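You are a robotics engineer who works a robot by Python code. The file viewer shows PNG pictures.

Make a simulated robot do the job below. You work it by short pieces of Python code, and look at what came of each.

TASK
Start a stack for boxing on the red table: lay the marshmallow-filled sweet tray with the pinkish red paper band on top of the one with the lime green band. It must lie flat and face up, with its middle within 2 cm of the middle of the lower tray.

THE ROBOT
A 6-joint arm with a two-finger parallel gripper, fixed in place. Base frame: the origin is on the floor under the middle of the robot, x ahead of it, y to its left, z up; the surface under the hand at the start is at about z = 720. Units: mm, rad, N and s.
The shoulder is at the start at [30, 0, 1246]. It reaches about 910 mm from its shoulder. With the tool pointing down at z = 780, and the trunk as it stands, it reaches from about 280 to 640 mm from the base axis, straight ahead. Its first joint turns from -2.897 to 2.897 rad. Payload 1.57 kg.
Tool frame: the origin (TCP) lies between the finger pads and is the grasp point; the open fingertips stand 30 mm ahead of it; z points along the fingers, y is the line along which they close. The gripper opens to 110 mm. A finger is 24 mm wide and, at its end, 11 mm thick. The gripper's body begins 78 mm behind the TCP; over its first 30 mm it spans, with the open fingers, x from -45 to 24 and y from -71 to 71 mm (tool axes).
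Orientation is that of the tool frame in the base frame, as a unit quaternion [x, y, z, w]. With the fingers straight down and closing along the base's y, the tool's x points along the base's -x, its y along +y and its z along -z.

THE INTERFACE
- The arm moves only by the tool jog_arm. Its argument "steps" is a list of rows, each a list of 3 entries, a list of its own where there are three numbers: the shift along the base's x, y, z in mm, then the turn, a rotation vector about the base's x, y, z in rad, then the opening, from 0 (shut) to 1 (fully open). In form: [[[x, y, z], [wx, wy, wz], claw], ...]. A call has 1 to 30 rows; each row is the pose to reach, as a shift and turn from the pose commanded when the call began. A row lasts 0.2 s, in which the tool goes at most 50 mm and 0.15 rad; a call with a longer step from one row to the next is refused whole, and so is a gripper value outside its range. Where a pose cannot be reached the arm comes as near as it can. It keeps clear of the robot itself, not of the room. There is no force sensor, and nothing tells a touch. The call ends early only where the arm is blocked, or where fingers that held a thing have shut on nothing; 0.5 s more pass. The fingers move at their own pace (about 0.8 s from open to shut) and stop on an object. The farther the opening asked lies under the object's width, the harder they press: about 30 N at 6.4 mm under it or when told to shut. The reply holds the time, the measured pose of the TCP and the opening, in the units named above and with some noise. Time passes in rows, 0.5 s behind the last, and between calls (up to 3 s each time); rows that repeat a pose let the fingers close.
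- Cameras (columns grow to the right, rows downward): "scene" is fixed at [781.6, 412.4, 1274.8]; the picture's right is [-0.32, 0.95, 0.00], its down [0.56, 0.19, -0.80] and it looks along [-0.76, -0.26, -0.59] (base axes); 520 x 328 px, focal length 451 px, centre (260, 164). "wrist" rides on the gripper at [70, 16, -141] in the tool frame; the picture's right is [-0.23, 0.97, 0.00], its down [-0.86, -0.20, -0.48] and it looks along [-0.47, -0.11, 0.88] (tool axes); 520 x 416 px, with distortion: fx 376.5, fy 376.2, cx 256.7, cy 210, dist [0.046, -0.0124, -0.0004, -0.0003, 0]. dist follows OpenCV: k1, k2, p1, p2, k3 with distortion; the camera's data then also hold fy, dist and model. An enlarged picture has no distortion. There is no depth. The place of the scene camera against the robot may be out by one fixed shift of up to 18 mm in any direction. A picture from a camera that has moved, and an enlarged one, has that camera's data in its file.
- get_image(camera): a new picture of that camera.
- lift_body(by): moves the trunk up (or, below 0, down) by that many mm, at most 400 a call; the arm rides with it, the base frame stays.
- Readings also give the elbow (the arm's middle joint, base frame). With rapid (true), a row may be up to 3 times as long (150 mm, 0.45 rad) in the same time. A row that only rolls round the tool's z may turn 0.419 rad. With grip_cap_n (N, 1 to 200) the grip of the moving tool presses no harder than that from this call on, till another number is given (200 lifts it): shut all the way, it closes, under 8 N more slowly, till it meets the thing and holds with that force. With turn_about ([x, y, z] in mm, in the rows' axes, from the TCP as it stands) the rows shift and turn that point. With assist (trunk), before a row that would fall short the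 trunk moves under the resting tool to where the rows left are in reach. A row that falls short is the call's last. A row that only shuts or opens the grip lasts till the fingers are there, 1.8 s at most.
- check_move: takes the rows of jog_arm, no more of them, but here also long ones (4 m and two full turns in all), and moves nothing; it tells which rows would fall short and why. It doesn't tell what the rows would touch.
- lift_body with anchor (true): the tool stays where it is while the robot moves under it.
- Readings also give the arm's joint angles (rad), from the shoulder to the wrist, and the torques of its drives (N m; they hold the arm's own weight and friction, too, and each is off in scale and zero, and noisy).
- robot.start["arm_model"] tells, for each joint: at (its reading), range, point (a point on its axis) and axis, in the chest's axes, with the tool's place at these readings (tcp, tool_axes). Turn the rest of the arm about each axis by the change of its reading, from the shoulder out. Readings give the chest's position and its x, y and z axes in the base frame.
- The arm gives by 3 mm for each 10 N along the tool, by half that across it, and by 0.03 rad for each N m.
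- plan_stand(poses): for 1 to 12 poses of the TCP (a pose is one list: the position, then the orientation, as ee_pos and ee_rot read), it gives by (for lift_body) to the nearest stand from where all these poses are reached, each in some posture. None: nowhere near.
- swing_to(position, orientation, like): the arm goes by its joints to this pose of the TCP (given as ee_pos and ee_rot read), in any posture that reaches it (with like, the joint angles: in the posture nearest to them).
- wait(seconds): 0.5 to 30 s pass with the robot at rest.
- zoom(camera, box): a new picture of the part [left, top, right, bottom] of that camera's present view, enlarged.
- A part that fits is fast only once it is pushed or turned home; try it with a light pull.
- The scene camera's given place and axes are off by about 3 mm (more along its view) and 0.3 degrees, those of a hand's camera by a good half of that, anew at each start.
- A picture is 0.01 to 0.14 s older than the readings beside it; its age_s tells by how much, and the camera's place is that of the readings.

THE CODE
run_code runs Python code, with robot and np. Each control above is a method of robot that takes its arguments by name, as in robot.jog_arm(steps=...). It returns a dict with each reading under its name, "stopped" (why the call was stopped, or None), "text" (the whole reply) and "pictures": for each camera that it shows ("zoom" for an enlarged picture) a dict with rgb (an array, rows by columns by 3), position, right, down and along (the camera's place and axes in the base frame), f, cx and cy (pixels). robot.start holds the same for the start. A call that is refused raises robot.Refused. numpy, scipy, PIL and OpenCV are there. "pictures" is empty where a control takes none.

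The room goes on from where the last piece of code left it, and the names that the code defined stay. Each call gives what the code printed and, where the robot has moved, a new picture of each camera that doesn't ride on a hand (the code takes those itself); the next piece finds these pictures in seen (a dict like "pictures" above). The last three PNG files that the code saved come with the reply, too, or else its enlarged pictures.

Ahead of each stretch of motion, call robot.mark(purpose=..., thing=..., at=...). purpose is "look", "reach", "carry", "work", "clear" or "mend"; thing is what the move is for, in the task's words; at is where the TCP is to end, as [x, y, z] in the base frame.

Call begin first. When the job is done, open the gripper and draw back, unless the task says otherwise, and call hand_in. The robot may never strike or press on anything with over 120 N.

Request:
begin()

```text
The code runs in /workdir/runs/start0.
t: 0.0
ee_pos: [34.2, 408.5, 932.4]
ee_rot: [0.001, 1.0, 0.001, 0.0]
opening: 110.2
joint angles: [-1.562, 0.789, 0.0, 2.018, -0.098, 0.389, 1.463]
joint torques: [0.0, -18.0, -0.38, -4.3, -0.2, -0.03, 0.04]
elbow: [34.5, 267.6, 1462.6]
trunk travel left (down, up): [-239.0, 351.0]
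chest position: [-0.3, -1.0, 1245.9]
chest axes: [[1.0, 0.0, 0.0], [0.0, 1.0, 0.0], [0.0, 0.0, 1.0]]
at 0 s; pictures: scene
```

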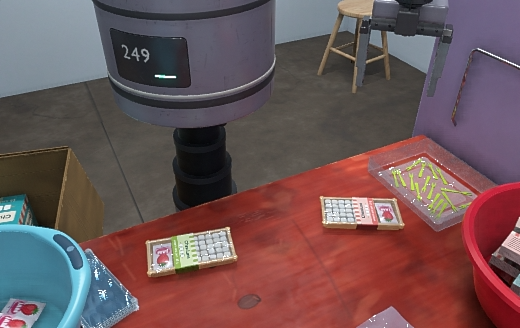

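```python
import numpy as np, json
from PIL import Image
print({k:v for k,v in robot.start.items() if k not in ('pictures',)})
def sv(p,n): Image.fromarray(p['rgb']).save(n)
def info(p): return {k:v for k,v in p.items() if k!='rgb'}
s0=robot.start['pictures']['scene']; print(info(s0))
zg=robot.zoom(camera='scene',box=[135,210,250,290])['pictures']['zoom']; sv(zg,'zg.png'); print(info(zg), zg['rgb'].shape)
zp=robot.zoom(camera='scene',box=[305,175,420,255])['pictures']['zoom']; sv(zp,'zp.png'); print(info(zp))
w0=robot.get_image(camera='wrist')['pictures']['wrist']; sv(w0,'w0.png'); print(info(w0))
```

```text
{'stopped': None, 'text': 't: 0.0\nee_pos: [34.2, 408.5, 932.4]\nee_rot: [0.001, 1.0, 0.001, 0.0]\nopening: 110.2\njoint angles: [-1.562, 0.789, 0.0, 2.018, -0.098, 0.389, 1.463]\njoint torques: [0.0, -18.0, -0.38, -4.3, -0.2, -0.03, 0.04]\nelbow: [34.5, 267.6, 1462.6]\ntrunk travel left (down, up): [-239.0, 351.0]\nchest position: [-0.3, -1.0, 1245.9]\nchest axes: [[1.0, 0.0, 0.0], [0.0, 1.0, 0.0], [0.0, 0.0, 1.0]]', 't': 0.0, 'ee_pos': [34.2, 408.5, 932.4], 'ee_rot': [0.001, 1.0, 0.001, 0.0], 'opening': 110.2, 'joint angles': [-1.562, 0.789, 0.0, 2.018, -0.098, 0.389, 1.463], 'joint torques': [0.0, -18.0, -0.38, -4.3, -0.2, -0.03, 0.04], 'elbow': [34.5, 267.6, 1462.6], 'trunk travel left (down, up)': [-239.0, 351.0], 'chest position': [-0.3, -1.0, 1245.9], 'chest axes': [[1.0, 0.0, 0.0], [0.0, 1.0, 0.0], [0.0, 0.0, 1.0]], 'arm_model': {'at': [-1.56137, 0.78837, 0.0, 2.0169, -0.09809, 0.38921, 1.46293], 'range': [[-2.86234, 2.86234], [-1.46608, 2.05949], [0.0, 0.0], [0.03491, 2.56563], [-2.86234, 2.86234], [-2.86234, 2.86234], [-3.00197, 3.00197]], 'point': [[30.0, 0.0, -161.9], [30.0, 0.0, 0.0], [30.7, 73.0, 72.6], [32.5, 269.1, 216.1], [33.2, 337.1, 132.4], [33.9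, 408.2, -70.9], [33.9, 408.2, -140.9]], 'axis': [[0.0, 0.0, -1.0], [-1.0, 0.0094, 0.0], [0.0, 0.0, 0.0], [-1.0, 0.0094, 0.0], [0.0031, 0.3301, -0.9439], [-0.8609, 0.0931, -0.5001], [0.0, -0.0001, -1.0]], 'slides': [False, False, False, False, False, False, False], 'tcp': [33.8, 408.1, -313.9], 'tool_axes': [[-1.0, 0.0, 0.0], [0.0, 1.0, -0.0001], [0.0, -0.0001, -1.0]]}}
{'position': array([ 781.6,  412.4, 1274.8]), 'right': array([-0.3187,  0.9479,  0.    ]), 'down': array([ 0.5627,  0.1892, -0.8047]), 'along': array([-0.7627, -0.2564, -0.5937]), 'f': 450.6, 'cx': 260.0, 'cy': 164.0, 'age_s': 0.1}
{'position': array([ 781.6,  412.4, 1274.8]), 'right': array([-0.3187,  0.9479,  0.    ]), 'down': array([ 0.5627,  0.1892, -0.8047]), 'along': array([-0.7627, -0.2564, -0.5937]), 'f': 1847.4, 'cx': 536.8, 'cy': -188.6, 'age_s': 0.1} (328, 520, 3)
{'position': array([ 781.6,  412.4, 1274.8]), 'right': array([-0.3187,  0.9479,  0.    ]), 'down': array([ 0.5627,  0.1892, -0.8047]), 'along': array([-0.7627, -0.2564, -0.5937]), 'f': 1847.4, 'cx': -160.2, 'cy': -45.1, 'age_s': 0.1}
{'position': array([ -35.9,  424.4, 1070.8]), 'right': array([ 2.269e-01,  9.740e-01, -4.000e-04]), 'down': array([ 0.8549, -0.1991,  0.479 ]), 'along': array([ 0.4665, -0.1091, -0.8778]), 'f': 376.5, 'cx': 256.7, 'cy': 210.0, 'fy': 376.2, 'dist': array([ 0.046 , -0.0124, -0.0004, -0.0003,  0.    ]), 'model': 'radial', 'age_s': 0.026}
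at 0 s; pictures: zg.png, zp.png, w0.png
```

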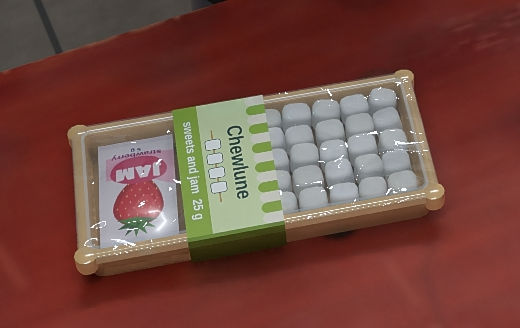

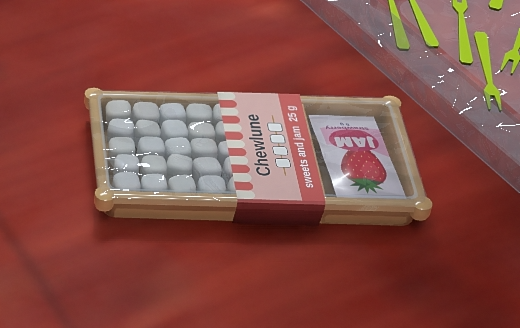

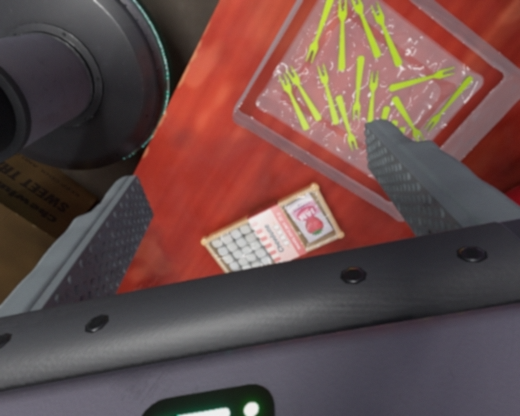

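```python
def svb(p,n,k=2):
    im=Image.fromarray(p['rgb']); im.resize((im.width*k,im.height*k),Image.BICUBIC).save(n)
zw=robot.zoom(camera='wrist',box=[190,160,360,296])['pictures']['zoom']; svb(zw,'zw.png'); print(info(zw), zw['rgb'].shape)
zp=robot.zoom(camera='scene',box=[315,183,410,243])['pictures']['zoom']; svb(zp,'zp.png'); print(info(zp))
zg=robot.zoom(camera='scene',box=[140,219,244,285])['pictures']['zoom']; svb(zg,'zg.png'); print(info(zg))
```

```text
{'position': array([ -35.9,  424.4, 1070.8]), 'right': array([ 2.269e-01,  9.740e-01, -4.000e-04]), 'down': array([ 0.8549, -0.1991,  0.479 ]), 'along': array([ 0.4665, -0.1091, -0.8778]), 'f': 1154.7, 'cx': 204.2, 'cy': 153.5, 'age_s': 0.026} (417, 520, 3)
{'position': array([ 781.6,  412.4, 1274.8]), 'right': array([-0.3187,  0.9479,  0.    ]), 'down': array([ 0.5627,  0.1892, -0.8047]), 'along': array([-0.7627, -0.2564, -0.5937]), 'f': 2463.2, 'cx': -300.3, 'cy': -103.9, 'age_s': 0.1}
{'position': array([ 781.6,  412.4, 1274.8]), 'right': array([-0.3187,  0.9479,  0.    ]), 'down': array([ 0.5627,  0.1892, -0.8047]), 'along': array([-0.7627, -0.2564, -0.5937]), 'f': 2239.3, 'cx': 597.9, 'cy': -273.3, 'age_s': 0.1}
at 0 s; pictures: zw.png, zp.png, zg.png
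```

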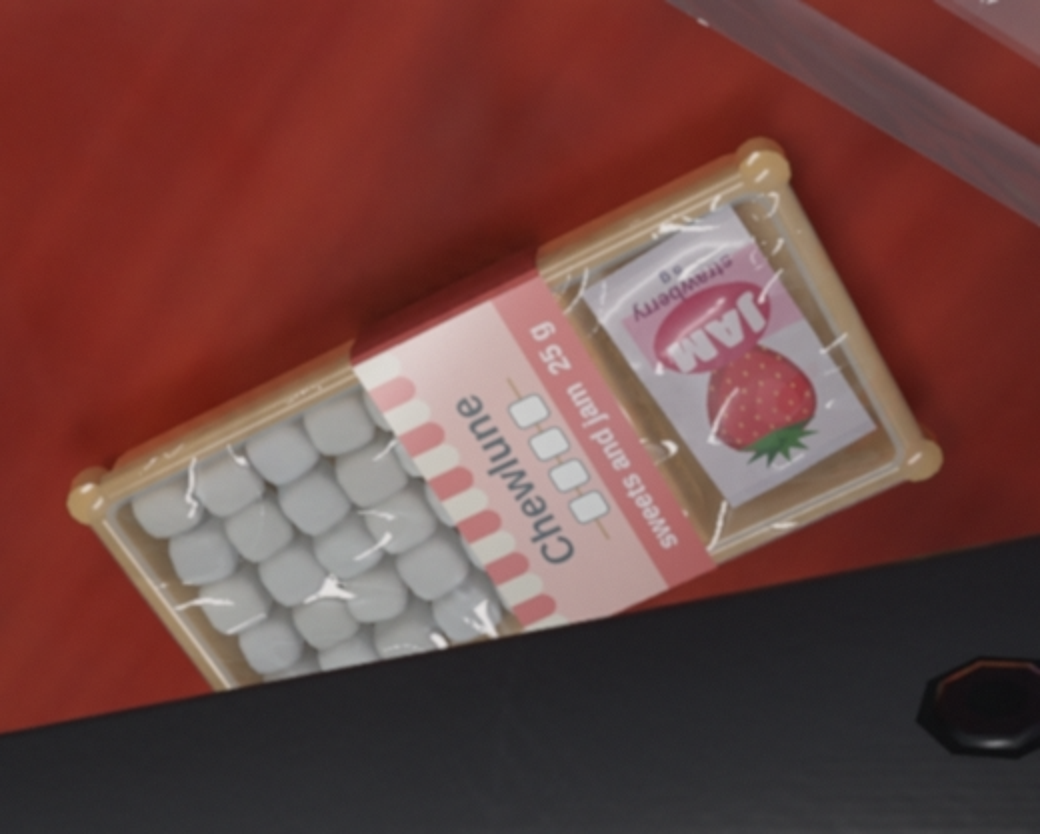

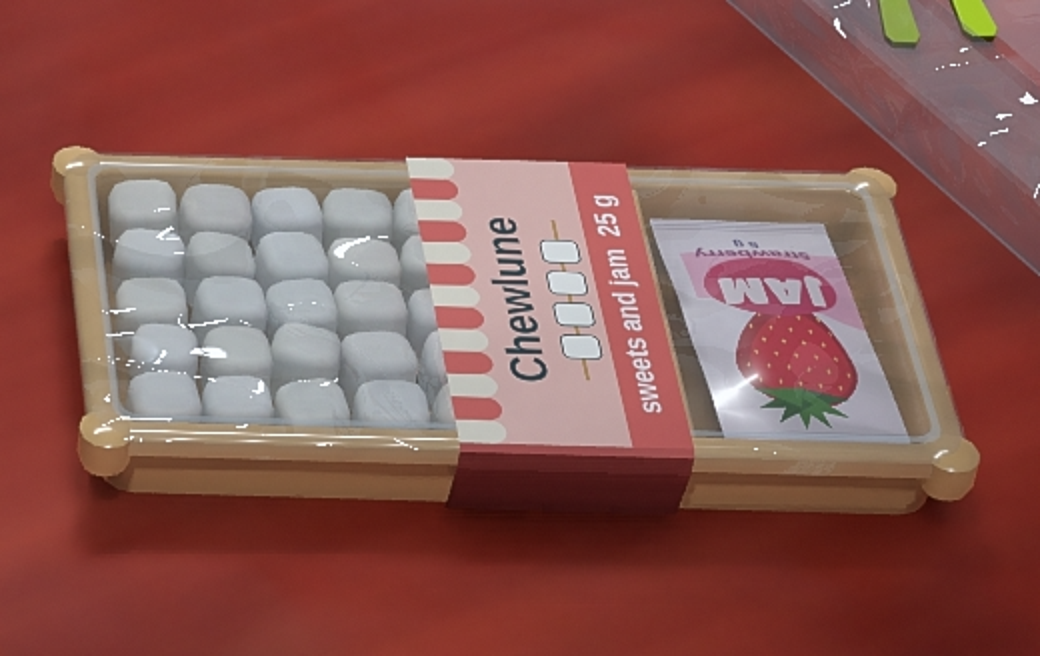

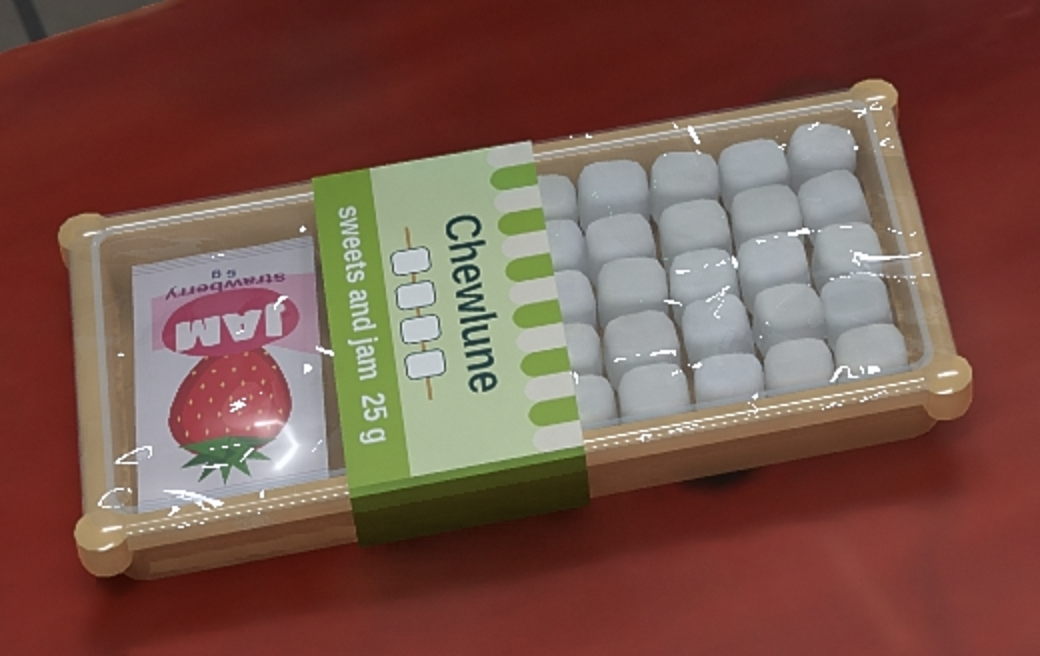

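```python
s=robot.get_image(camera='scene')['pictures']['scene']; svb(s,'s.png',3)
a=robot.zoom(camera='scene',box=[340,120,520,328])['pictures']['zoom']; svb(a,'a.png')
b=robot.zoom(camera='scene',box=[0,140,200,328])['pictures']['zoom']; svb(b,'b.png')
```

```text
at 0 s; pictures: s.png, a.png, b.png
```

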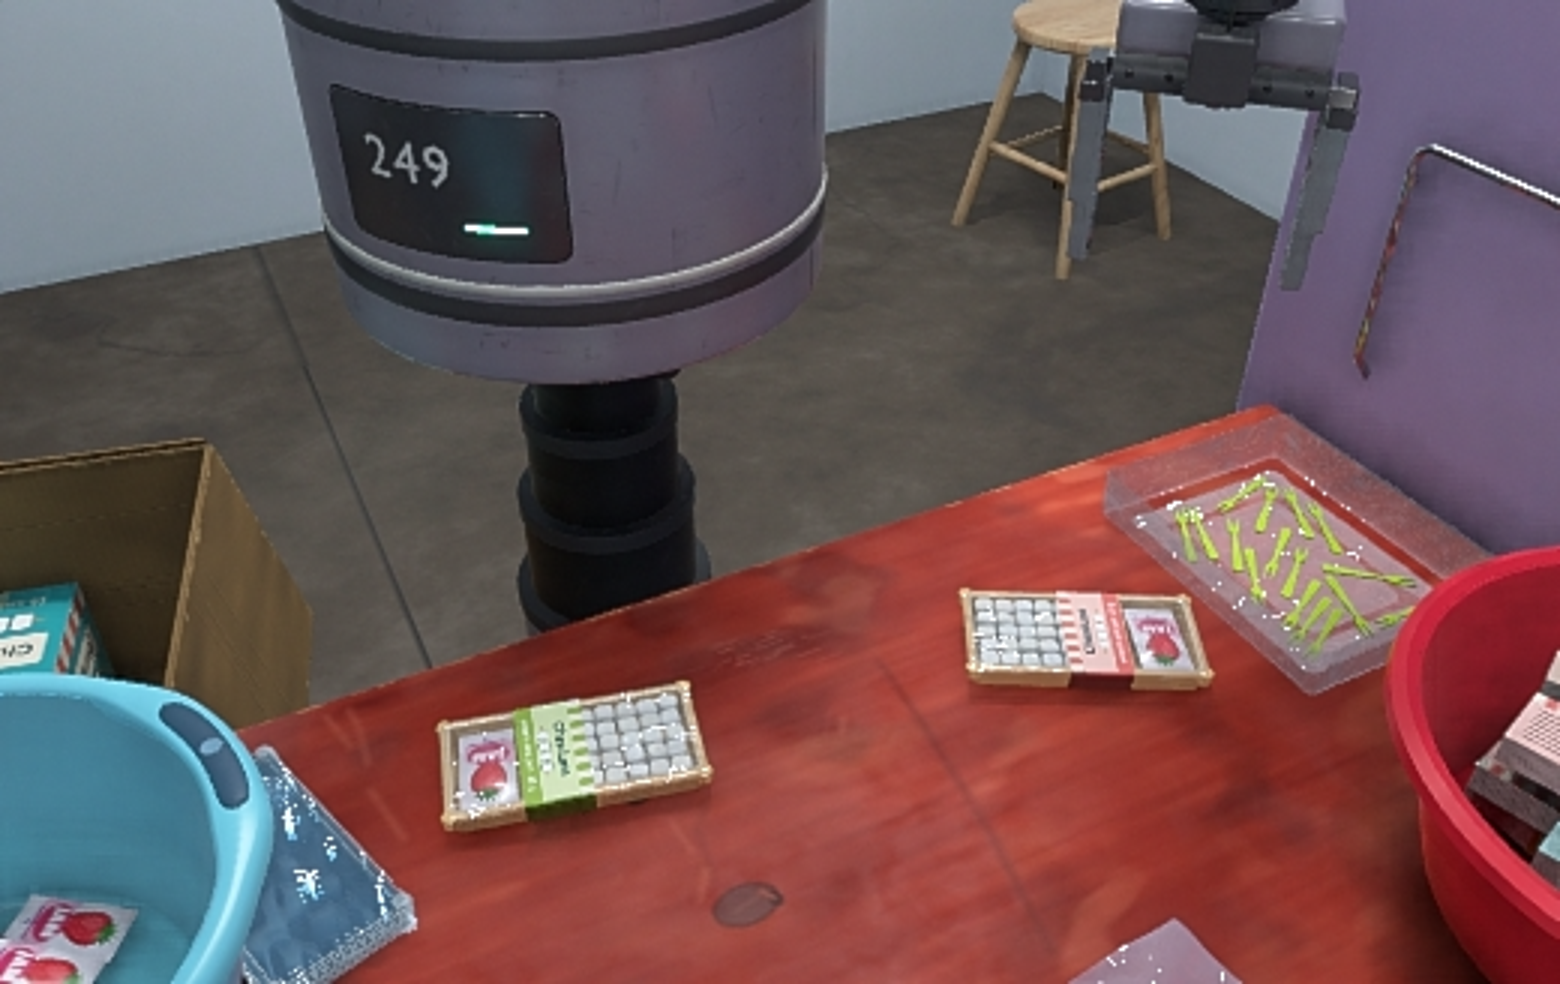

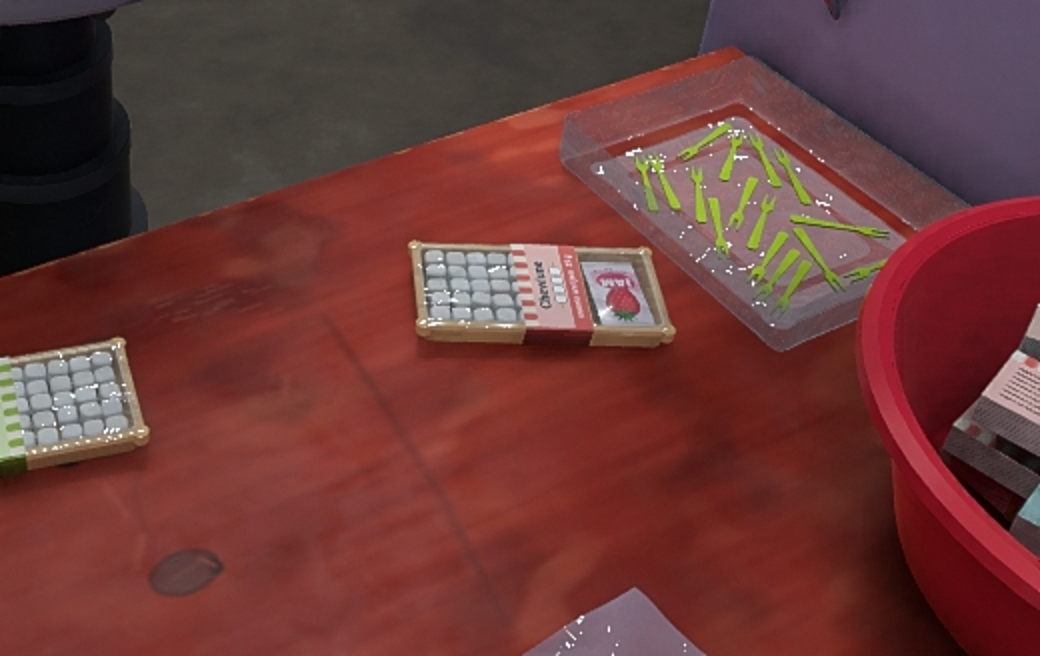

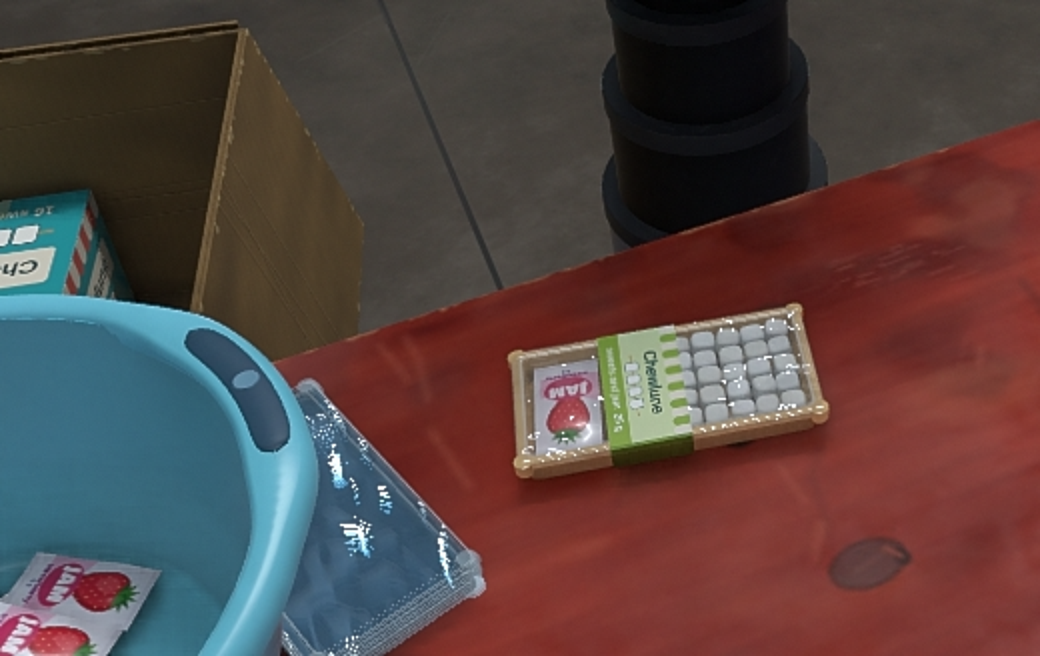

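```python
def ray(p,u,v,k=2):
    u=(u+0.5)/k-0.5; v=(v+0.5)/k-0.5
    d=p['along']+p['right']*(u-p['cx'])/p['f']+p['down']*(v-p['cy'])/p.get('fy',p['f'])
    return np.array(p['position'],float), d/np.linalg.norm(d)
def onz(p,u,v,z,k=2):
    o,d=ray(p,u,v,k); return o+d*(z-o[2])/d[2]
def tri(rs):
    A=sum(np.eye(3)-np.outer(d,d) for o,d in rs); b=sum((np.eye(3)-np.outer(d,d))@o for o,d in rs)
    x=np.linalg.solve(A,b); return x,[np.round((np.eye(3)-np.outer(d,d))@(x-o),1) for o,d in rs]
def proj(p,x,k=2):
    v=np.array(x)-p['position']; z=v@p['along']
    return np.array([(p['cx']+p['f']*(v@p['right'])/z+.5)*k-.5,(p['cy']+p.get('fy',p['f'])*(v@p['down'])/z+.5)*k-.5])
np.set_printoptions(precision=3,suppress=True)
W={'A':(87,502),'B':(765,167),'C':(920,460),'m1':(526,411),'m4':(589,507)}
S={'A':(74,159),'B':(872,181),'C':(954,455),'D':(103,428),'m1':(560,251),'m4':(582,347)}
G={'A':(82,229),'B':(874,93),'C':(947,372),'D':(101,530)}
for k in W: print(k,tri([ray(zw,*W[k]),ray(zp,*S[k])]))
for z in (730,740,750):
    print(z)
    for nm,p,P in (('w',zw,W),('s',zp,S),('g',zg,G)):
        X={k:onz(p,*P[k],z) for k in P}
        print(nm,{k:X[k][:2].round(1).tolist() for k in X}, np.linalg.norm(X['A']-X['B']).round(1), np.linalg.norm(X['C']-X['B']).round(1), ((X['A']+X['C'])/2).round(1), np.degrees(np.arctan2(*(X['B']-X['A'])[1::-1])).round(1))
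zf=robot.zoom(camera='scene',box=[335,0,475,110])['pictures']['zoom']
from PIL import ImageDraw
im=Image.fromarray(zf['rgb']); im=im.resize((im.width*2,im.height*2),Image.BICUBIC); d=ImageDraw.Draw(im)
for sx in (-12,12):
    for sy in (-66,-55,55,66):
        u,v=proj(zf,[34+sx,408.3+sy,902.3]); d.ellipse([u-2,v-2,u+2,v+2],fill='yellow')
im.save('zf.png')
```

```text
A (array([161.623, 321.735, 744.565]), [array([-0.1, -0.7,  0.2]), array([ 0.1,  0.7, -0.2])])
B (array([125.64 , 444.796, 744.91 ]), [array([0. , 1.3, 0.1]), array([-0. , -1.3, -0.1])])
C (array([185.793, 462.192, 743.64 ]), [array([-0. ,  1.7,  0.2]), array([ 0. , -1.7, -0.2])])
m1 (array([160.052, 399.213, 745.793]), [array([ 0. ,  0.9, -0.1]), array([-0. , -0.9,  0.1])])
m4 (array([181.215, 405.644, 745.367]), [array([ 0. ,  0.8, -0. ]), array([-0. , -0.8,  0. ])])
730
w {'A': [170.4, 317.9], 'B': [133.0, 444.4], 'C': [194.9, 462.0], 'm1': [169.6, 397.1], 'm4': [191.5, 403.9]} 131.9 64.4 [182.7 390.  730. ] 106.5
s {'A': [144.3, 318.5], 'B': [107.1, 447.0], 'C': [170.3, 465.2], 'D': [207.0, 336.9], 'm1': [141.6, 399.7], 'm4': [163.9, 406.3]} 133.8 65.8 [157.3 391.9 730. ] 106.2
g {'A': [346.0, 70.9], 'B': [274.5, 183.6], 'C': [329.5, 218.2], 'D': [401.2, 105.9]} 133.5 65.0 [337.7 144.6 730. ] 122.4
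740
w {'A': [164.3, 321.0], 'B': [128.0, 443.8], 'C': [188.2, 460.9], 'm1': [163.5, 397.9], 'm4': [184.8, 404.5]} 128.0 62.5 [176.2 391.  740. ] 106.5
s {'A': [156.0, 320.2], 'B': [119.5, 446.4], 'C': [181.5, 464.3], 'D': [217.5, 338.2], 'm1': [153.3, 399.9], 'm4': [175.2, 406.4]} 131.3 64.5 [168.8 392.2 740. ] 106.2
g {'A': [354.0, 77.1], 'B': [283.8, 187.8], 'C': [337.8, 221.8], 'D': [408.2, 111.5]} 131.0 63.8 [345.9 149.5 740. ] 122.4
750
w {'A': [158.3, 324.2], 'B': [123.1, 443.2], 'C': [181.4, 459.8], 'm1': [157.5, 398.7], 'm4': [178.1, 405.1]} 124.1 60.6 [169.8 392.  750. ] 106.5
s {'A': [167.7, 322.0], 'B': [131.9, 445.8], 'C': [192.7, 463.3], 'D': [228.1, 339.6], 'm1': [165.1, 400.2], 'm4': [186.5, 406.5]} 128.9 63.3 [180.2 392.6 750. ] 106.2
g {'A': [362.0, 83.4], 'B': [293.1, 192.0], 'C': [346.1, 225.4], 'D': [415.2, 117.2]} 128.6 62.6 [354.  154.4 750. ] 122.4
at 0 s; pictures: zf.png
```

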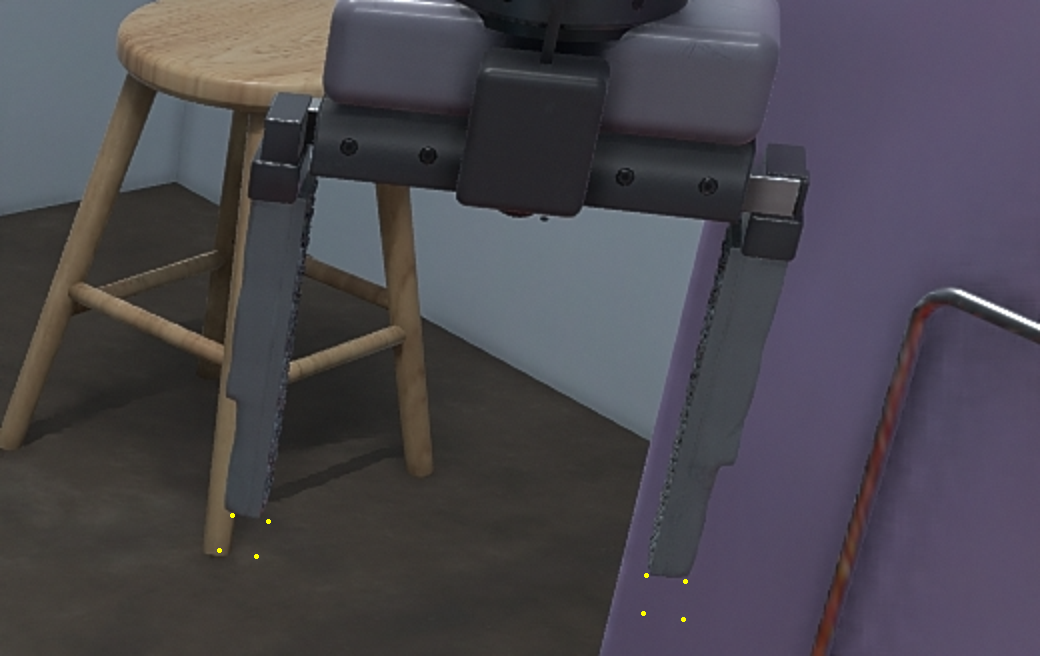

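```python
from scipy.spatial.transform import Rotation as Rot
p0=np.array([34.0,408.3,932.2])
a=np.radians(-73.6)
rows=[[list(np.array([177,391,830])-p0),[0,0,a],.92],[list(np.array([177,391,750])-p0),[0,0,a],.92],[list(np.array([177,391,820])-p0),[0,0,a],.92],
[list(np.array([262,270,830])-p0),[0,0,a+.14],.92],[list(np.array([347,150,820])-p0),[0,0,a+.28],.92],[list(np.array([347,150,770])-p0),[0,0,a+.28],.92]]
rows=[[[float(x) for x in r[0]],[float(x) for x in r[1]],r[2]] for r in rows]
print(robot.check_move(steps=rows)['text'])
for n,uv,z in (('tablecorner',(1270,405),720),('fork1',(1105,515),720),('fork2',(1310,693),720),('redtub',(1388,690),850),('bluetub',(272,820),850),('cab',(1490,550),740)):
    print(n,onz(s,*uv,z,3))
```

```text
every row is in reach
tablecorner [-155.801  488.424  720.   ]
fork1 [ 22.788 388.511 720.   ]
fork2 [155.649 523.347 720.   ]
redtub [289.383 529.992 850.   ]
bluetub [508.632 106.58  850.   ]
cab [  9.496 624.348 740.   ]
at 0 s; pictures: scene
```

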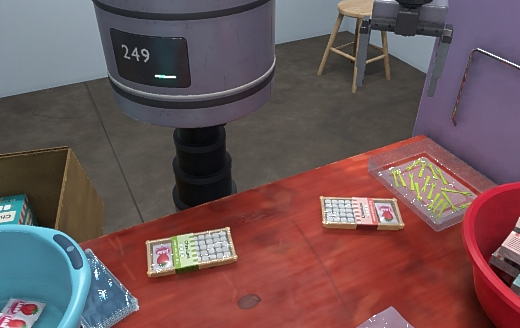

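```python
cur=p0.copy(); yaw=0.0; op=1.0
def go(p,y,o,n,**kw):
    global cur,yaw,op
    p=np.array(p,float); rows=[]
    for i in range(1,n+1):
        t=i/n; q=t*t*(3-2*t)
        rows.append([[float(x) for x in (p-cur)*q],[0,0,float((y-yaw)*q)],float(op+(o-op)*q)])
    r=robot.jog_arm(steps=rows,**kw); cur=p; yaw=y; op=o; print(r['stopped'],r['text']); return r
robot.mark(purpose='reach',thing='sweet tray with the pinkish red paper band',at=[177,391,752])
r=go([177,391,835],a,0.92,14)
w1=robot.get_image(camera='wrist')['pictures']['wrist']; svb(w1,'w1.png'); print(info(w1))
zw1=robot.zoom(camera='wrist',box=[95,0,420,260])['pictures']['zoom']; svb(zw1,'zw1.png'); print(info(zw1))
```

```text
None t: 3.1
ee_pos: [177.0, 391.2, 835.2]
ee_rot: [0.6, 0.8, -0.001, 0.002]
opening: 102.9
joint angles: [-1.213, 1.065, 0.0, 1.871, -0.079, 0.239, 2.457]
joint torques: [0.2, -19.12, -0.77, -2.79, -0.12, -0.15, 0.0]
elbow: [140.1, 296.7, 1379.4]
joints allow a turn about the tool's z of: [0.524, -5.411]
trunk travel left (down, up): [-239.0, 351.0]
chest position: [-0.4, -0.9, 1245.9]
chest axes: [[1.0, 0.0, 0.0001], [0.0, 1.0, -0.0001], [-0.0001, 0.0001, 1.0]]
{'position': array([171.7, 462.9, 975.2]), 'right': array([0.999, 0.056, 0.003]), 'down': array([ 0.047, -0.875,  0.481]), 'along': array([ 0.029, -0.48 , -0.877]), 'f': 376.5, 'cx': 256.7, 'cy': 210.0, 'fy': 376.2, 'dist': array([ 0.046, -0.012, -0.   , -0.   ,  0.   ]), 'model': 'radial', 'age_s': 0.047}
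{'position': array([171.7, 462.9, 975.2]), 'right': array([0.999, 0.056, 0.003]), 'down': array([ 0.047, -0.875,  0.481]), 'along': array([ 0.029, -0.48 , -0.877]), 'f': 607.7, 'cx': 258.5, 'cy': 335.5, 'age_s': 0.047}
at 3 s; pictures: scene, w1.png, zw1.png
```

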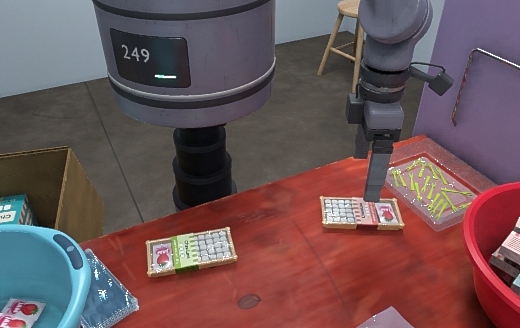

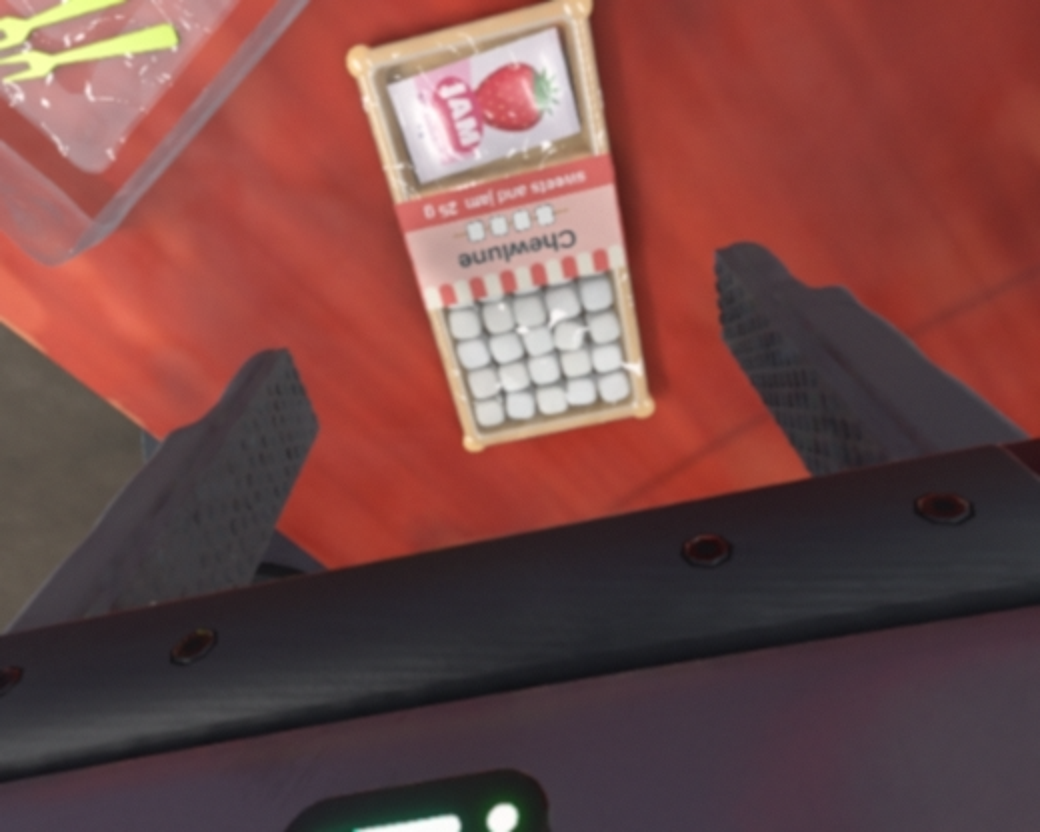

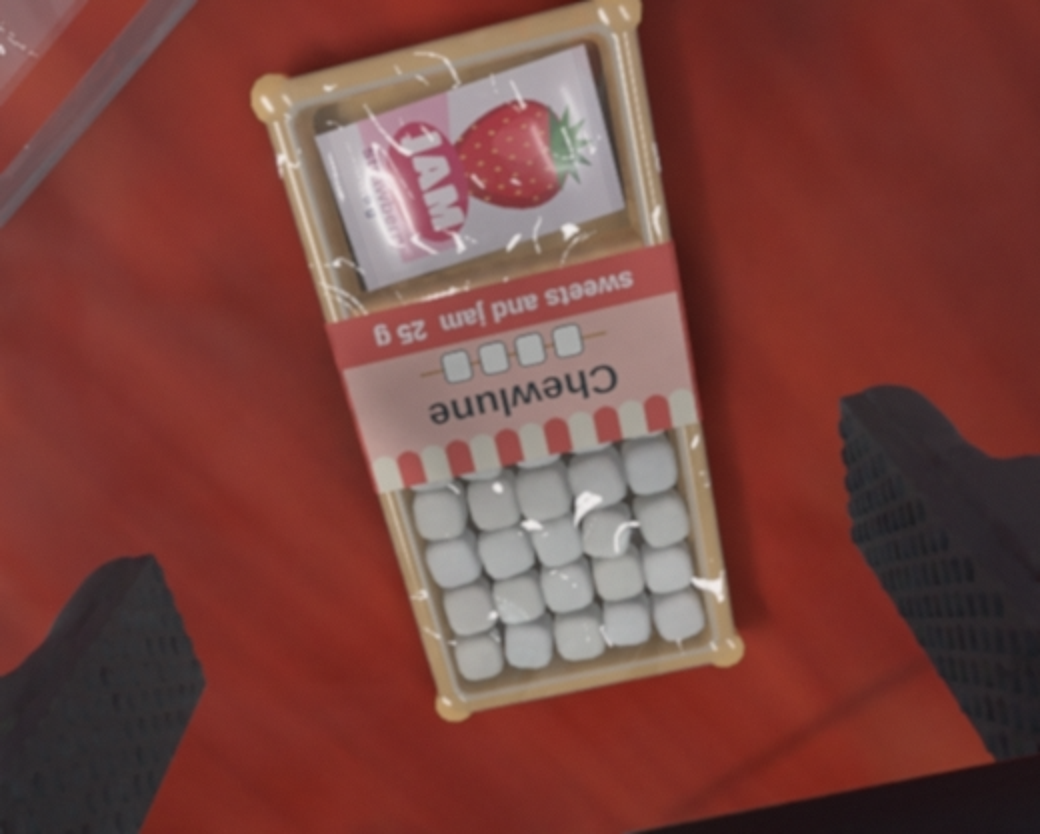

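```python
W1={'A':(453,706),'B':(272,97),'C':(620,10),'D':(727,651),'m1':(457,366),'m4':(567,340)}
X={}
for k in W:
    X[k],e=tri([ray(zw,*W[k]),ray(zw1,*W1[k])]); print(k,X[k],e)
zt=np.mean([X[k][2] for k in 'ABC']); print(zt)
Y={k:onz(zw1,*W1[k],zt) for k in W1}; print(Y, np.mean([Y[k] for k in 'ABCD'],0), np.linalg.norm(Y['A']-Y['B']), np.linalg.norm(Y['C']-Y['B']),np.degrees(np.arctan2(*(Y['B']-Y['A']+Y['C']-Y['D'])[1::-1])))
B=[onz(zw1,*uv,zt+1) for uv in [(326,324),(671,243),(700,421),(380,492)]]; print(B,np.linalg.norm(B[0]-B[1]),np.mean(B,0))
# scene shift by scale
for z in (742,746,750,754):
    Sx={k:onz(zp,*S[k],z) for k in 'ABCD'}
    print(z,np.linalg.norm(Sx['A']-Sx['B']),np.mean([Y[k]-Sx[k] for k in 'ABCD'],0))
# tray height from the band's side
for p,top,bot in ((zp,(692,446),(680,512)),(zp,(460,442),(447,506)),(zg,(583,447),(588,505)),(zg,(350,485),(360,545))):
    T=onz(p,*top,749)
    print([(h,proj(p,T-[0,0,h]).round(0).tolist()) for h in (14,16,18,20)],bot)
```

```text
A [165.919 320.977 736.119] [array([-0.4,  1. , -0.6]), array([ 0.4, -1. ,  0.6])]
B [129.752 445.089 736.082] [array([-0.2,  1.1, -0. ]), array([ 0.2, -1.1,  0. ])]
C [190.284 462.2   736.582] [array([-0.2,  0.9, -0. ]), array([ 0.2, -0.9,  0. ])]
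m1 [164.377 399.006 737.69 ] [array([-0.4,  1.3, -0.3]), array([ 0.4, -1.3,  0.3])]
m4 [185.466 405.524 738.223] [array([-0.3,  1.1, -0.3]), array([ 0.3, -1.1,  0.3])]
736.2612932156663
{'A': array([165.514, 322.357, 736.261]), 'B': array([129.587, 446.164, 736.261]), 'C': array([190.135, 463.149, 736.261]), 'D': array([225.901, 339.791, 736.261]), 'm1': array([163.973, 399.993, 736.261]), 'm4': array([185.236, 406.249, 736.261])} [177.784 392.865 736.261] 128.91425512846166 62.8852048942826 106.1755524501266
[array([138.516, 406.993, 737.261]), array([203.268, 425.518, 737.261]), array([213.047, 391.863, 737.261]), array([148.956, 373.316, 737.261])] 67.34944187922481 [175.947 399.422 737.261]
742 130.85005642113137 [ 6.859  0.508 -5.739]
746 129.86769864019195 [ 2.274  0.358 -9.739]
750 128.8853408592525 [ -2.311   0.208 -13.739]
754 127.90298307831307 [ -6.895   0.057 -17.739]
[(14, [678.0, 512.0]), (16, [676.0, 522.0]), (18, [674.0, 531.0]), (20, [672.0, 540.0])] (680, 512)
[(14, [449.0, 508.0]), (16, [447.0, 518.0]), (18, [445.0, 527.0]), (20, [444.0, 536.0])] (447, 506)
[(14, [590.0, 509.0]), (16, [591.0, 517.0]), (18, [593.0, 526.0]), (20, [594.0, 534.0])] (588, 505)
[(14, [360.0, 547.0]), (16, [362.0, 555.0]), (18, [363.0, 564.0]), (20, [365.0, 572.0])] (360, 545)
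at 3 s; pictures: none, as the robot has not moved
```

```python
import cv2
from scipy.ndimage import gaussian_filter, binary_erosion
def ortho(p,z,xs,ys,shift=np.zeros(3)):
    Xg,Yg=np.meshgrid(xs,ys); V=np.stack([Xg,Yg,np.full_like(Xg,z)],-1)-p['position']-shift
    zz=V@p['along']; x=V@p['right']/zz; y=V@p['down']/zz
    if 'dist' in p:
        k1,k2,p1,p2,k3=p['dist']; r2=x*x+y*y; f=1+k1*r2+k2*r2*r2
        x,y=x*f+2*p1*x*y+p2*(r2+2*x*x), y*f+p1*(r2+2*y*y)+2*p2*x*y
    return cv2.remap(p['rgb'],(p['cx']+p['f']*x).astype('f4'),(p['cy']+p.get('fy',p['f'])*y).astype('f4'),cv2.INTER_LINEAR)
xs=np.arange(20,300,.5); ys=np.arange(520,220,-.5)
def red(I):
    I=I.astype(float); return (I[...,0]>1.6*I[...,1])&(I[...,0]>1.8*I[...,2])&(I[...,0]>110)
Xg,Yg=np.meshgrid(xs,ys); ul=np.array([np.cos(np.radians(106.2)),np.sin(np.radians(106.2))])
tm=(abs((Xg-178)*ul[0]+(Yg-393)*ul[1])<80)&(abs((Xg-178)*ul[1]-(Yg-393)*ul[0])<48)
for z in range(710,732,2):
    A_=ortho(w0,z,xs,ys);B_=ortho(w1,z,xs,ys); m=binary_erosion(red(A_)&red(B_)&~tm,iterations=10)
    def hp(I):
        g=I[...,1].astype(float)+I[...,0]; mm=m.astype(float)
        return (gaussian_filter(g*mm,2)/(gaussian_filter(mm,2)+1e-6)-gaussian_filter(g*mm,14)/(gaussian_filter(mm,14)+1e-6))[m]
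    print(z,m.sum(),np.corrcoef(hp(A_),hp(B_))[0,1].round(3))
Image.fromarray(np.hstack([ortho(w0,720,xs,ys),ortho(w1,720,xs,ys)])).save('o.png')
zz=robot.zoom(camera='scene',box=[316,195,376,235])['pictures']['zoom']; svb(zz,'zz.png')
```

```text
710 50440 0.035
712 49804 0.182
714 49165 0.375
716 48412 0.587
718 47529 0.773
720 46709 0.884
722 45926 0.882
724 44873 0.764
726 43854 0.564
728 42980 0.331
730 42026 0.11
at 3 s; pictures: o.png, zz.png
```

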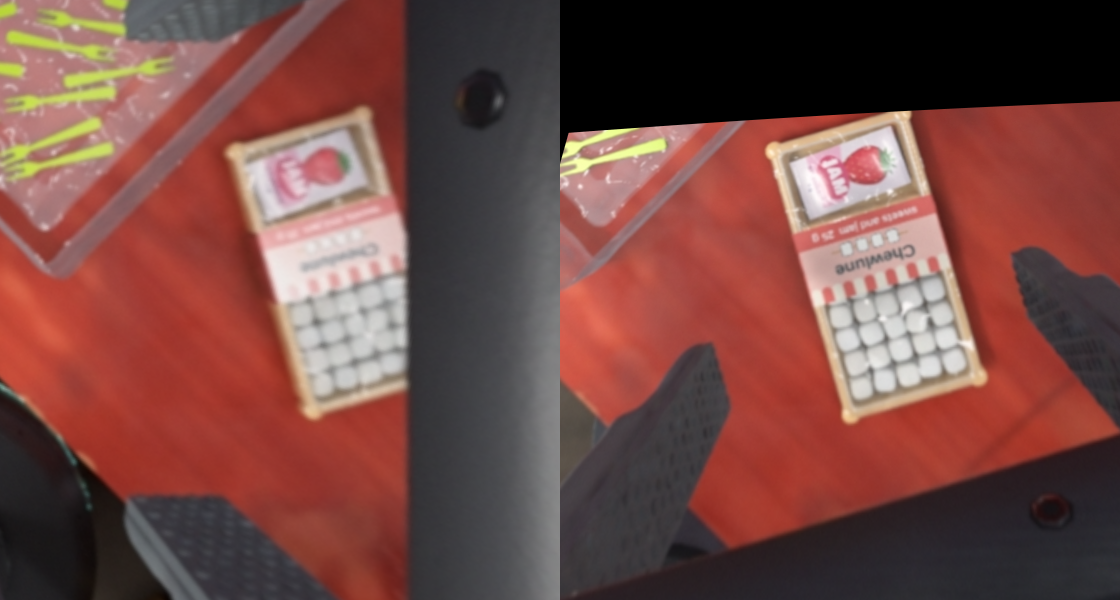

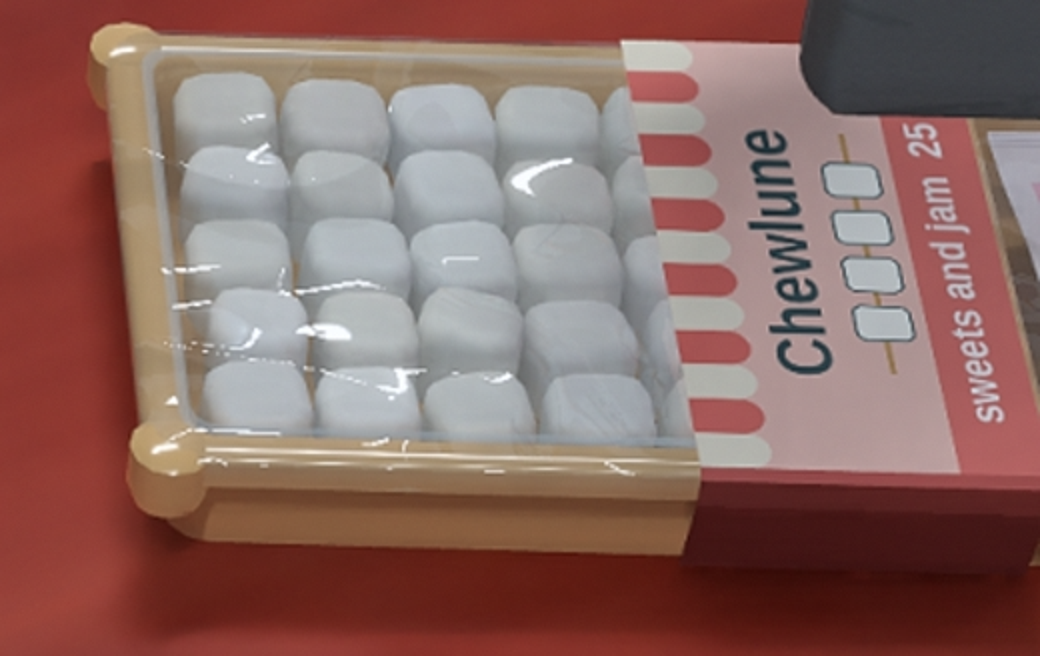

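```python
robot.mark(purpose='reach',thing='sweet tray with the pinkish red paper band',at=[177.8,392.7,754])
tgt=np.array([177.8,392.7,754.0]); ya=np.radians(-73.8)
r=go(tgt,ya,0.80,7,grip_cap_n=12)
r=robot.jog_arm(steps=[[[0,0,0],[0,0,0],0.0]],grip_cap_n=12); op=0.0; print(r['stopped'],r['text'])
zw2=robot.zoom(camera='wrist',box=[60,0,460,320])['pictures']['zoom']; svb(zw2,'zw2.png'); print(info(zw2)); r2=r
zs2=robot.zoom(camera='scene',box=[305,175,420,248])['pictures']['zoom']; svb(zs2,'zs2.png')
```

```text
None t: 4.8
ee_pos: [177.3, 392.6, 753.1]
ee_rot: [0.599, 0.801, -0.003, 0.001]
opening: 88.9
joint angles: [-1.211, 1.292, 0.0, 1.707, -0.047, 0.171, 2.459]
joint torques: [0.33, -20.24, -0.56, -2.73, 0.01, -0.07, 0.03]
elbow: [151.3, 317.9, 1307.8]
joints allow a turn about the tool's z of: [0.524, -5.411]
trunk travel left (down, up): [-239.0, 351.0]
chest position: [-0.2, -0.9, 1245.9]
chest axes: [[1.0, 0.0, -0.0001], [0.0, 1.0, -0.0001], [0.0001, 0.0001, 1.0]]
None t: 6.7
ee_pos: [177.3, 392.1, 753.1]
ee_rot: [0.599, 0.801, 0.0, -0.002]
opening: 68.2
joint angles: [-1.208, 1.292, 0.0, 1.716, -0.002, 0.155, 2.416]
joint torques: [0.74, -19.76, -0.73, -3.2, -0.05, -0.09, 0.01]
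elbow: [150.5, 317.2, 1305.7]
joints allow a turn about the tool's z of: [0.524, -5.411]
trunk travel left (down, up): [-239.0, 351.0]
chest position: [-0.3, -1.0, 1245.9]
chest axes: [[1.0, 0.0, 0.0], [0.0, 1.0, 0.0], [0.0, 0.0, 1.0]]
{'position': array([174.7, 464.2, 896.6]), 'right': array([ 0.998,  0.057, -0.004]), 'down': array([ 0.052, -0.878,  0.476]), 'along': array([ 0.024, -0.476, -0.879]), 'f': 495.6, 'cx': 255.6, 'cy': 272.8, 'age_s': 0.043}
at 7 s; pictures: scene, zw2.png, zs2.png
```

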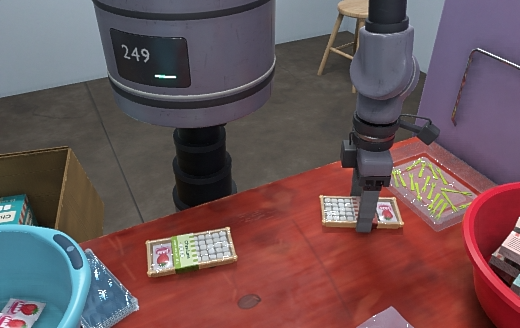

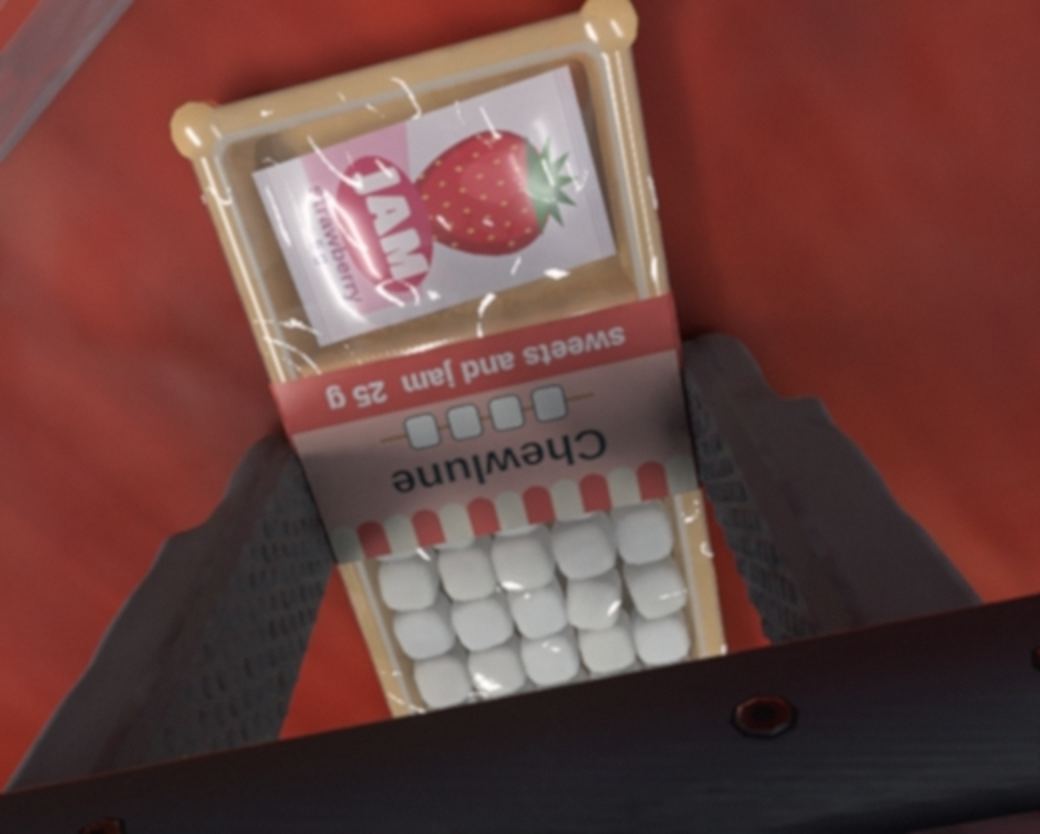

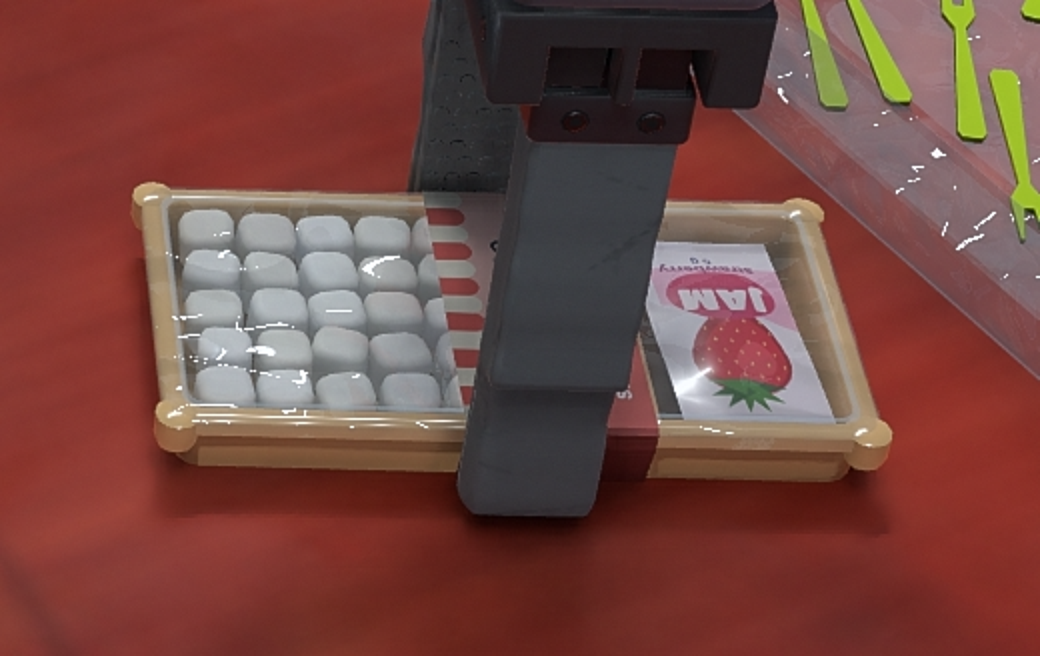

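```python
sh=np.array([-2.3,0.2,-13.74])
Gx={k:onz(zg,*G[k],750)+sh for k in 'ABCD'}; gc=np.mean(list(Gx.values()),0)
gd=np.arctan2(*(Gx['B']-Gx['A']+Gx['C']-Gx['D'])[1::-1]); print(gc,np.degrees(gd))
yb=ya+gd-np.radians(106.2)
end=np.array([gc[0],gc[1],795.])
P=[cur,cur+[0,0,45],cur+[0,0,75],end+[0,0,40],end+[0,0,25],end]
from math import comb
rows=[];n=19
for i in range(1,n+1):
    t=i/n; t=0.7*t+0.3*t*t*(3-2*t)
    b=[comb(5,j)*t**j*(1-t)**(5-j) for j in range(6)]
    p=sum(bb*pp for bb,pp in zip(b,P)); q=sum(b[3:])
    rows.append([[float(x) for x in p-cur],[0,0,float((yb-yaw)*q)],0.0])
print(np.array([r_[0] for r_ in rows]).round(0).tolist())
c=robot.check_move(steps=rows)['text']; print(c)
if 'every row is in reach' in c:
    robot.mark(purpose='carry',thing='sweet tray with the pinkish red paper band',at=[float(gc[0]),float(gc[1]),770.5])
    r=robot.jog_arm(steps=rows); cur=end; yaw=yb; print(r['stopped'],r['text']); r3=r
    zw3=robot.zoom(camera='wrist',box=[60,0,460,320])['pictures']['zoom']; svb(zw3,'zw3.png'); print(info(zw3))
    zs3=robot.zoom(camera='scene',box=[120,197,260,285])['pictures']['zoom']; svb(zs3,'zs3.png')
```

```text
[351.797 154.675 736.26 ] 122.47602362877947
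[[0.0, -0.0, 9.0], [1.0, -1.0, 18.0], [3.0, -4.0, 27.0], [8.0, -11.0, 35.0], [15.0, -21.0, 44.0], [27.0, -36.0, 51.0], [41.0, -56.0, 57.0], [58.0, -79.0, 62.0], [77.0, -106.0, 66.0], [97.0, -132.0, 68.0], [116.0, -159.0, 69.0], [133.0, -182.0, 68.0], [147.0, -202.0, 67.0], [159.0, -217.0, 64.0], [166.0, -227.0, 60.0], [171.0, -234.0, 55.0], [173.0, -237.0, 51.0], [174.0, -238.0, 46.0], [174.0, -238.0, 41.0]]
every row is in reach
None t: 10.9
ee_pos: [352.0, 154.6, 794.2]
ee_rot: [0.482, 0.876, 0.002, -0.001]
opening: 68.3
joint angles: [-0.445, 1.141, 0.0, 2.021, -0.187, -0.026, 1.649]
joint torques: [-0.02, -17.84, -0.16, -1.64, -0.07, -0.15, 0.03]
elbow: [325.0, 143.1, 1353.9]
joints allow a turn about the tool's z of: [2.793, -5.76]
trunk travel left (down, up): [-239.0, 351.0]
chest position: [-0.3, -0.9, 1245.9]
chest axes: [[1.0, 0.0, 0.0], [0.0, 1.0, -0.0001], [0.0, 0.0001, 1.0]]
{'position': array([329.6, 223.1, 936.3]), 'right': array([0.944, 0.33 , 0.002]), 'down': array([ 0.289, -0.831,  0.476]), 'along': array([ 0.159, -0.448, -0.88 ]), 'f': 495.6, 'cx': 255.6, 'cy': 272.8, 'age_s': 0.043}
at 11 s; pictures: scene, zw3.png, zs3.png
```

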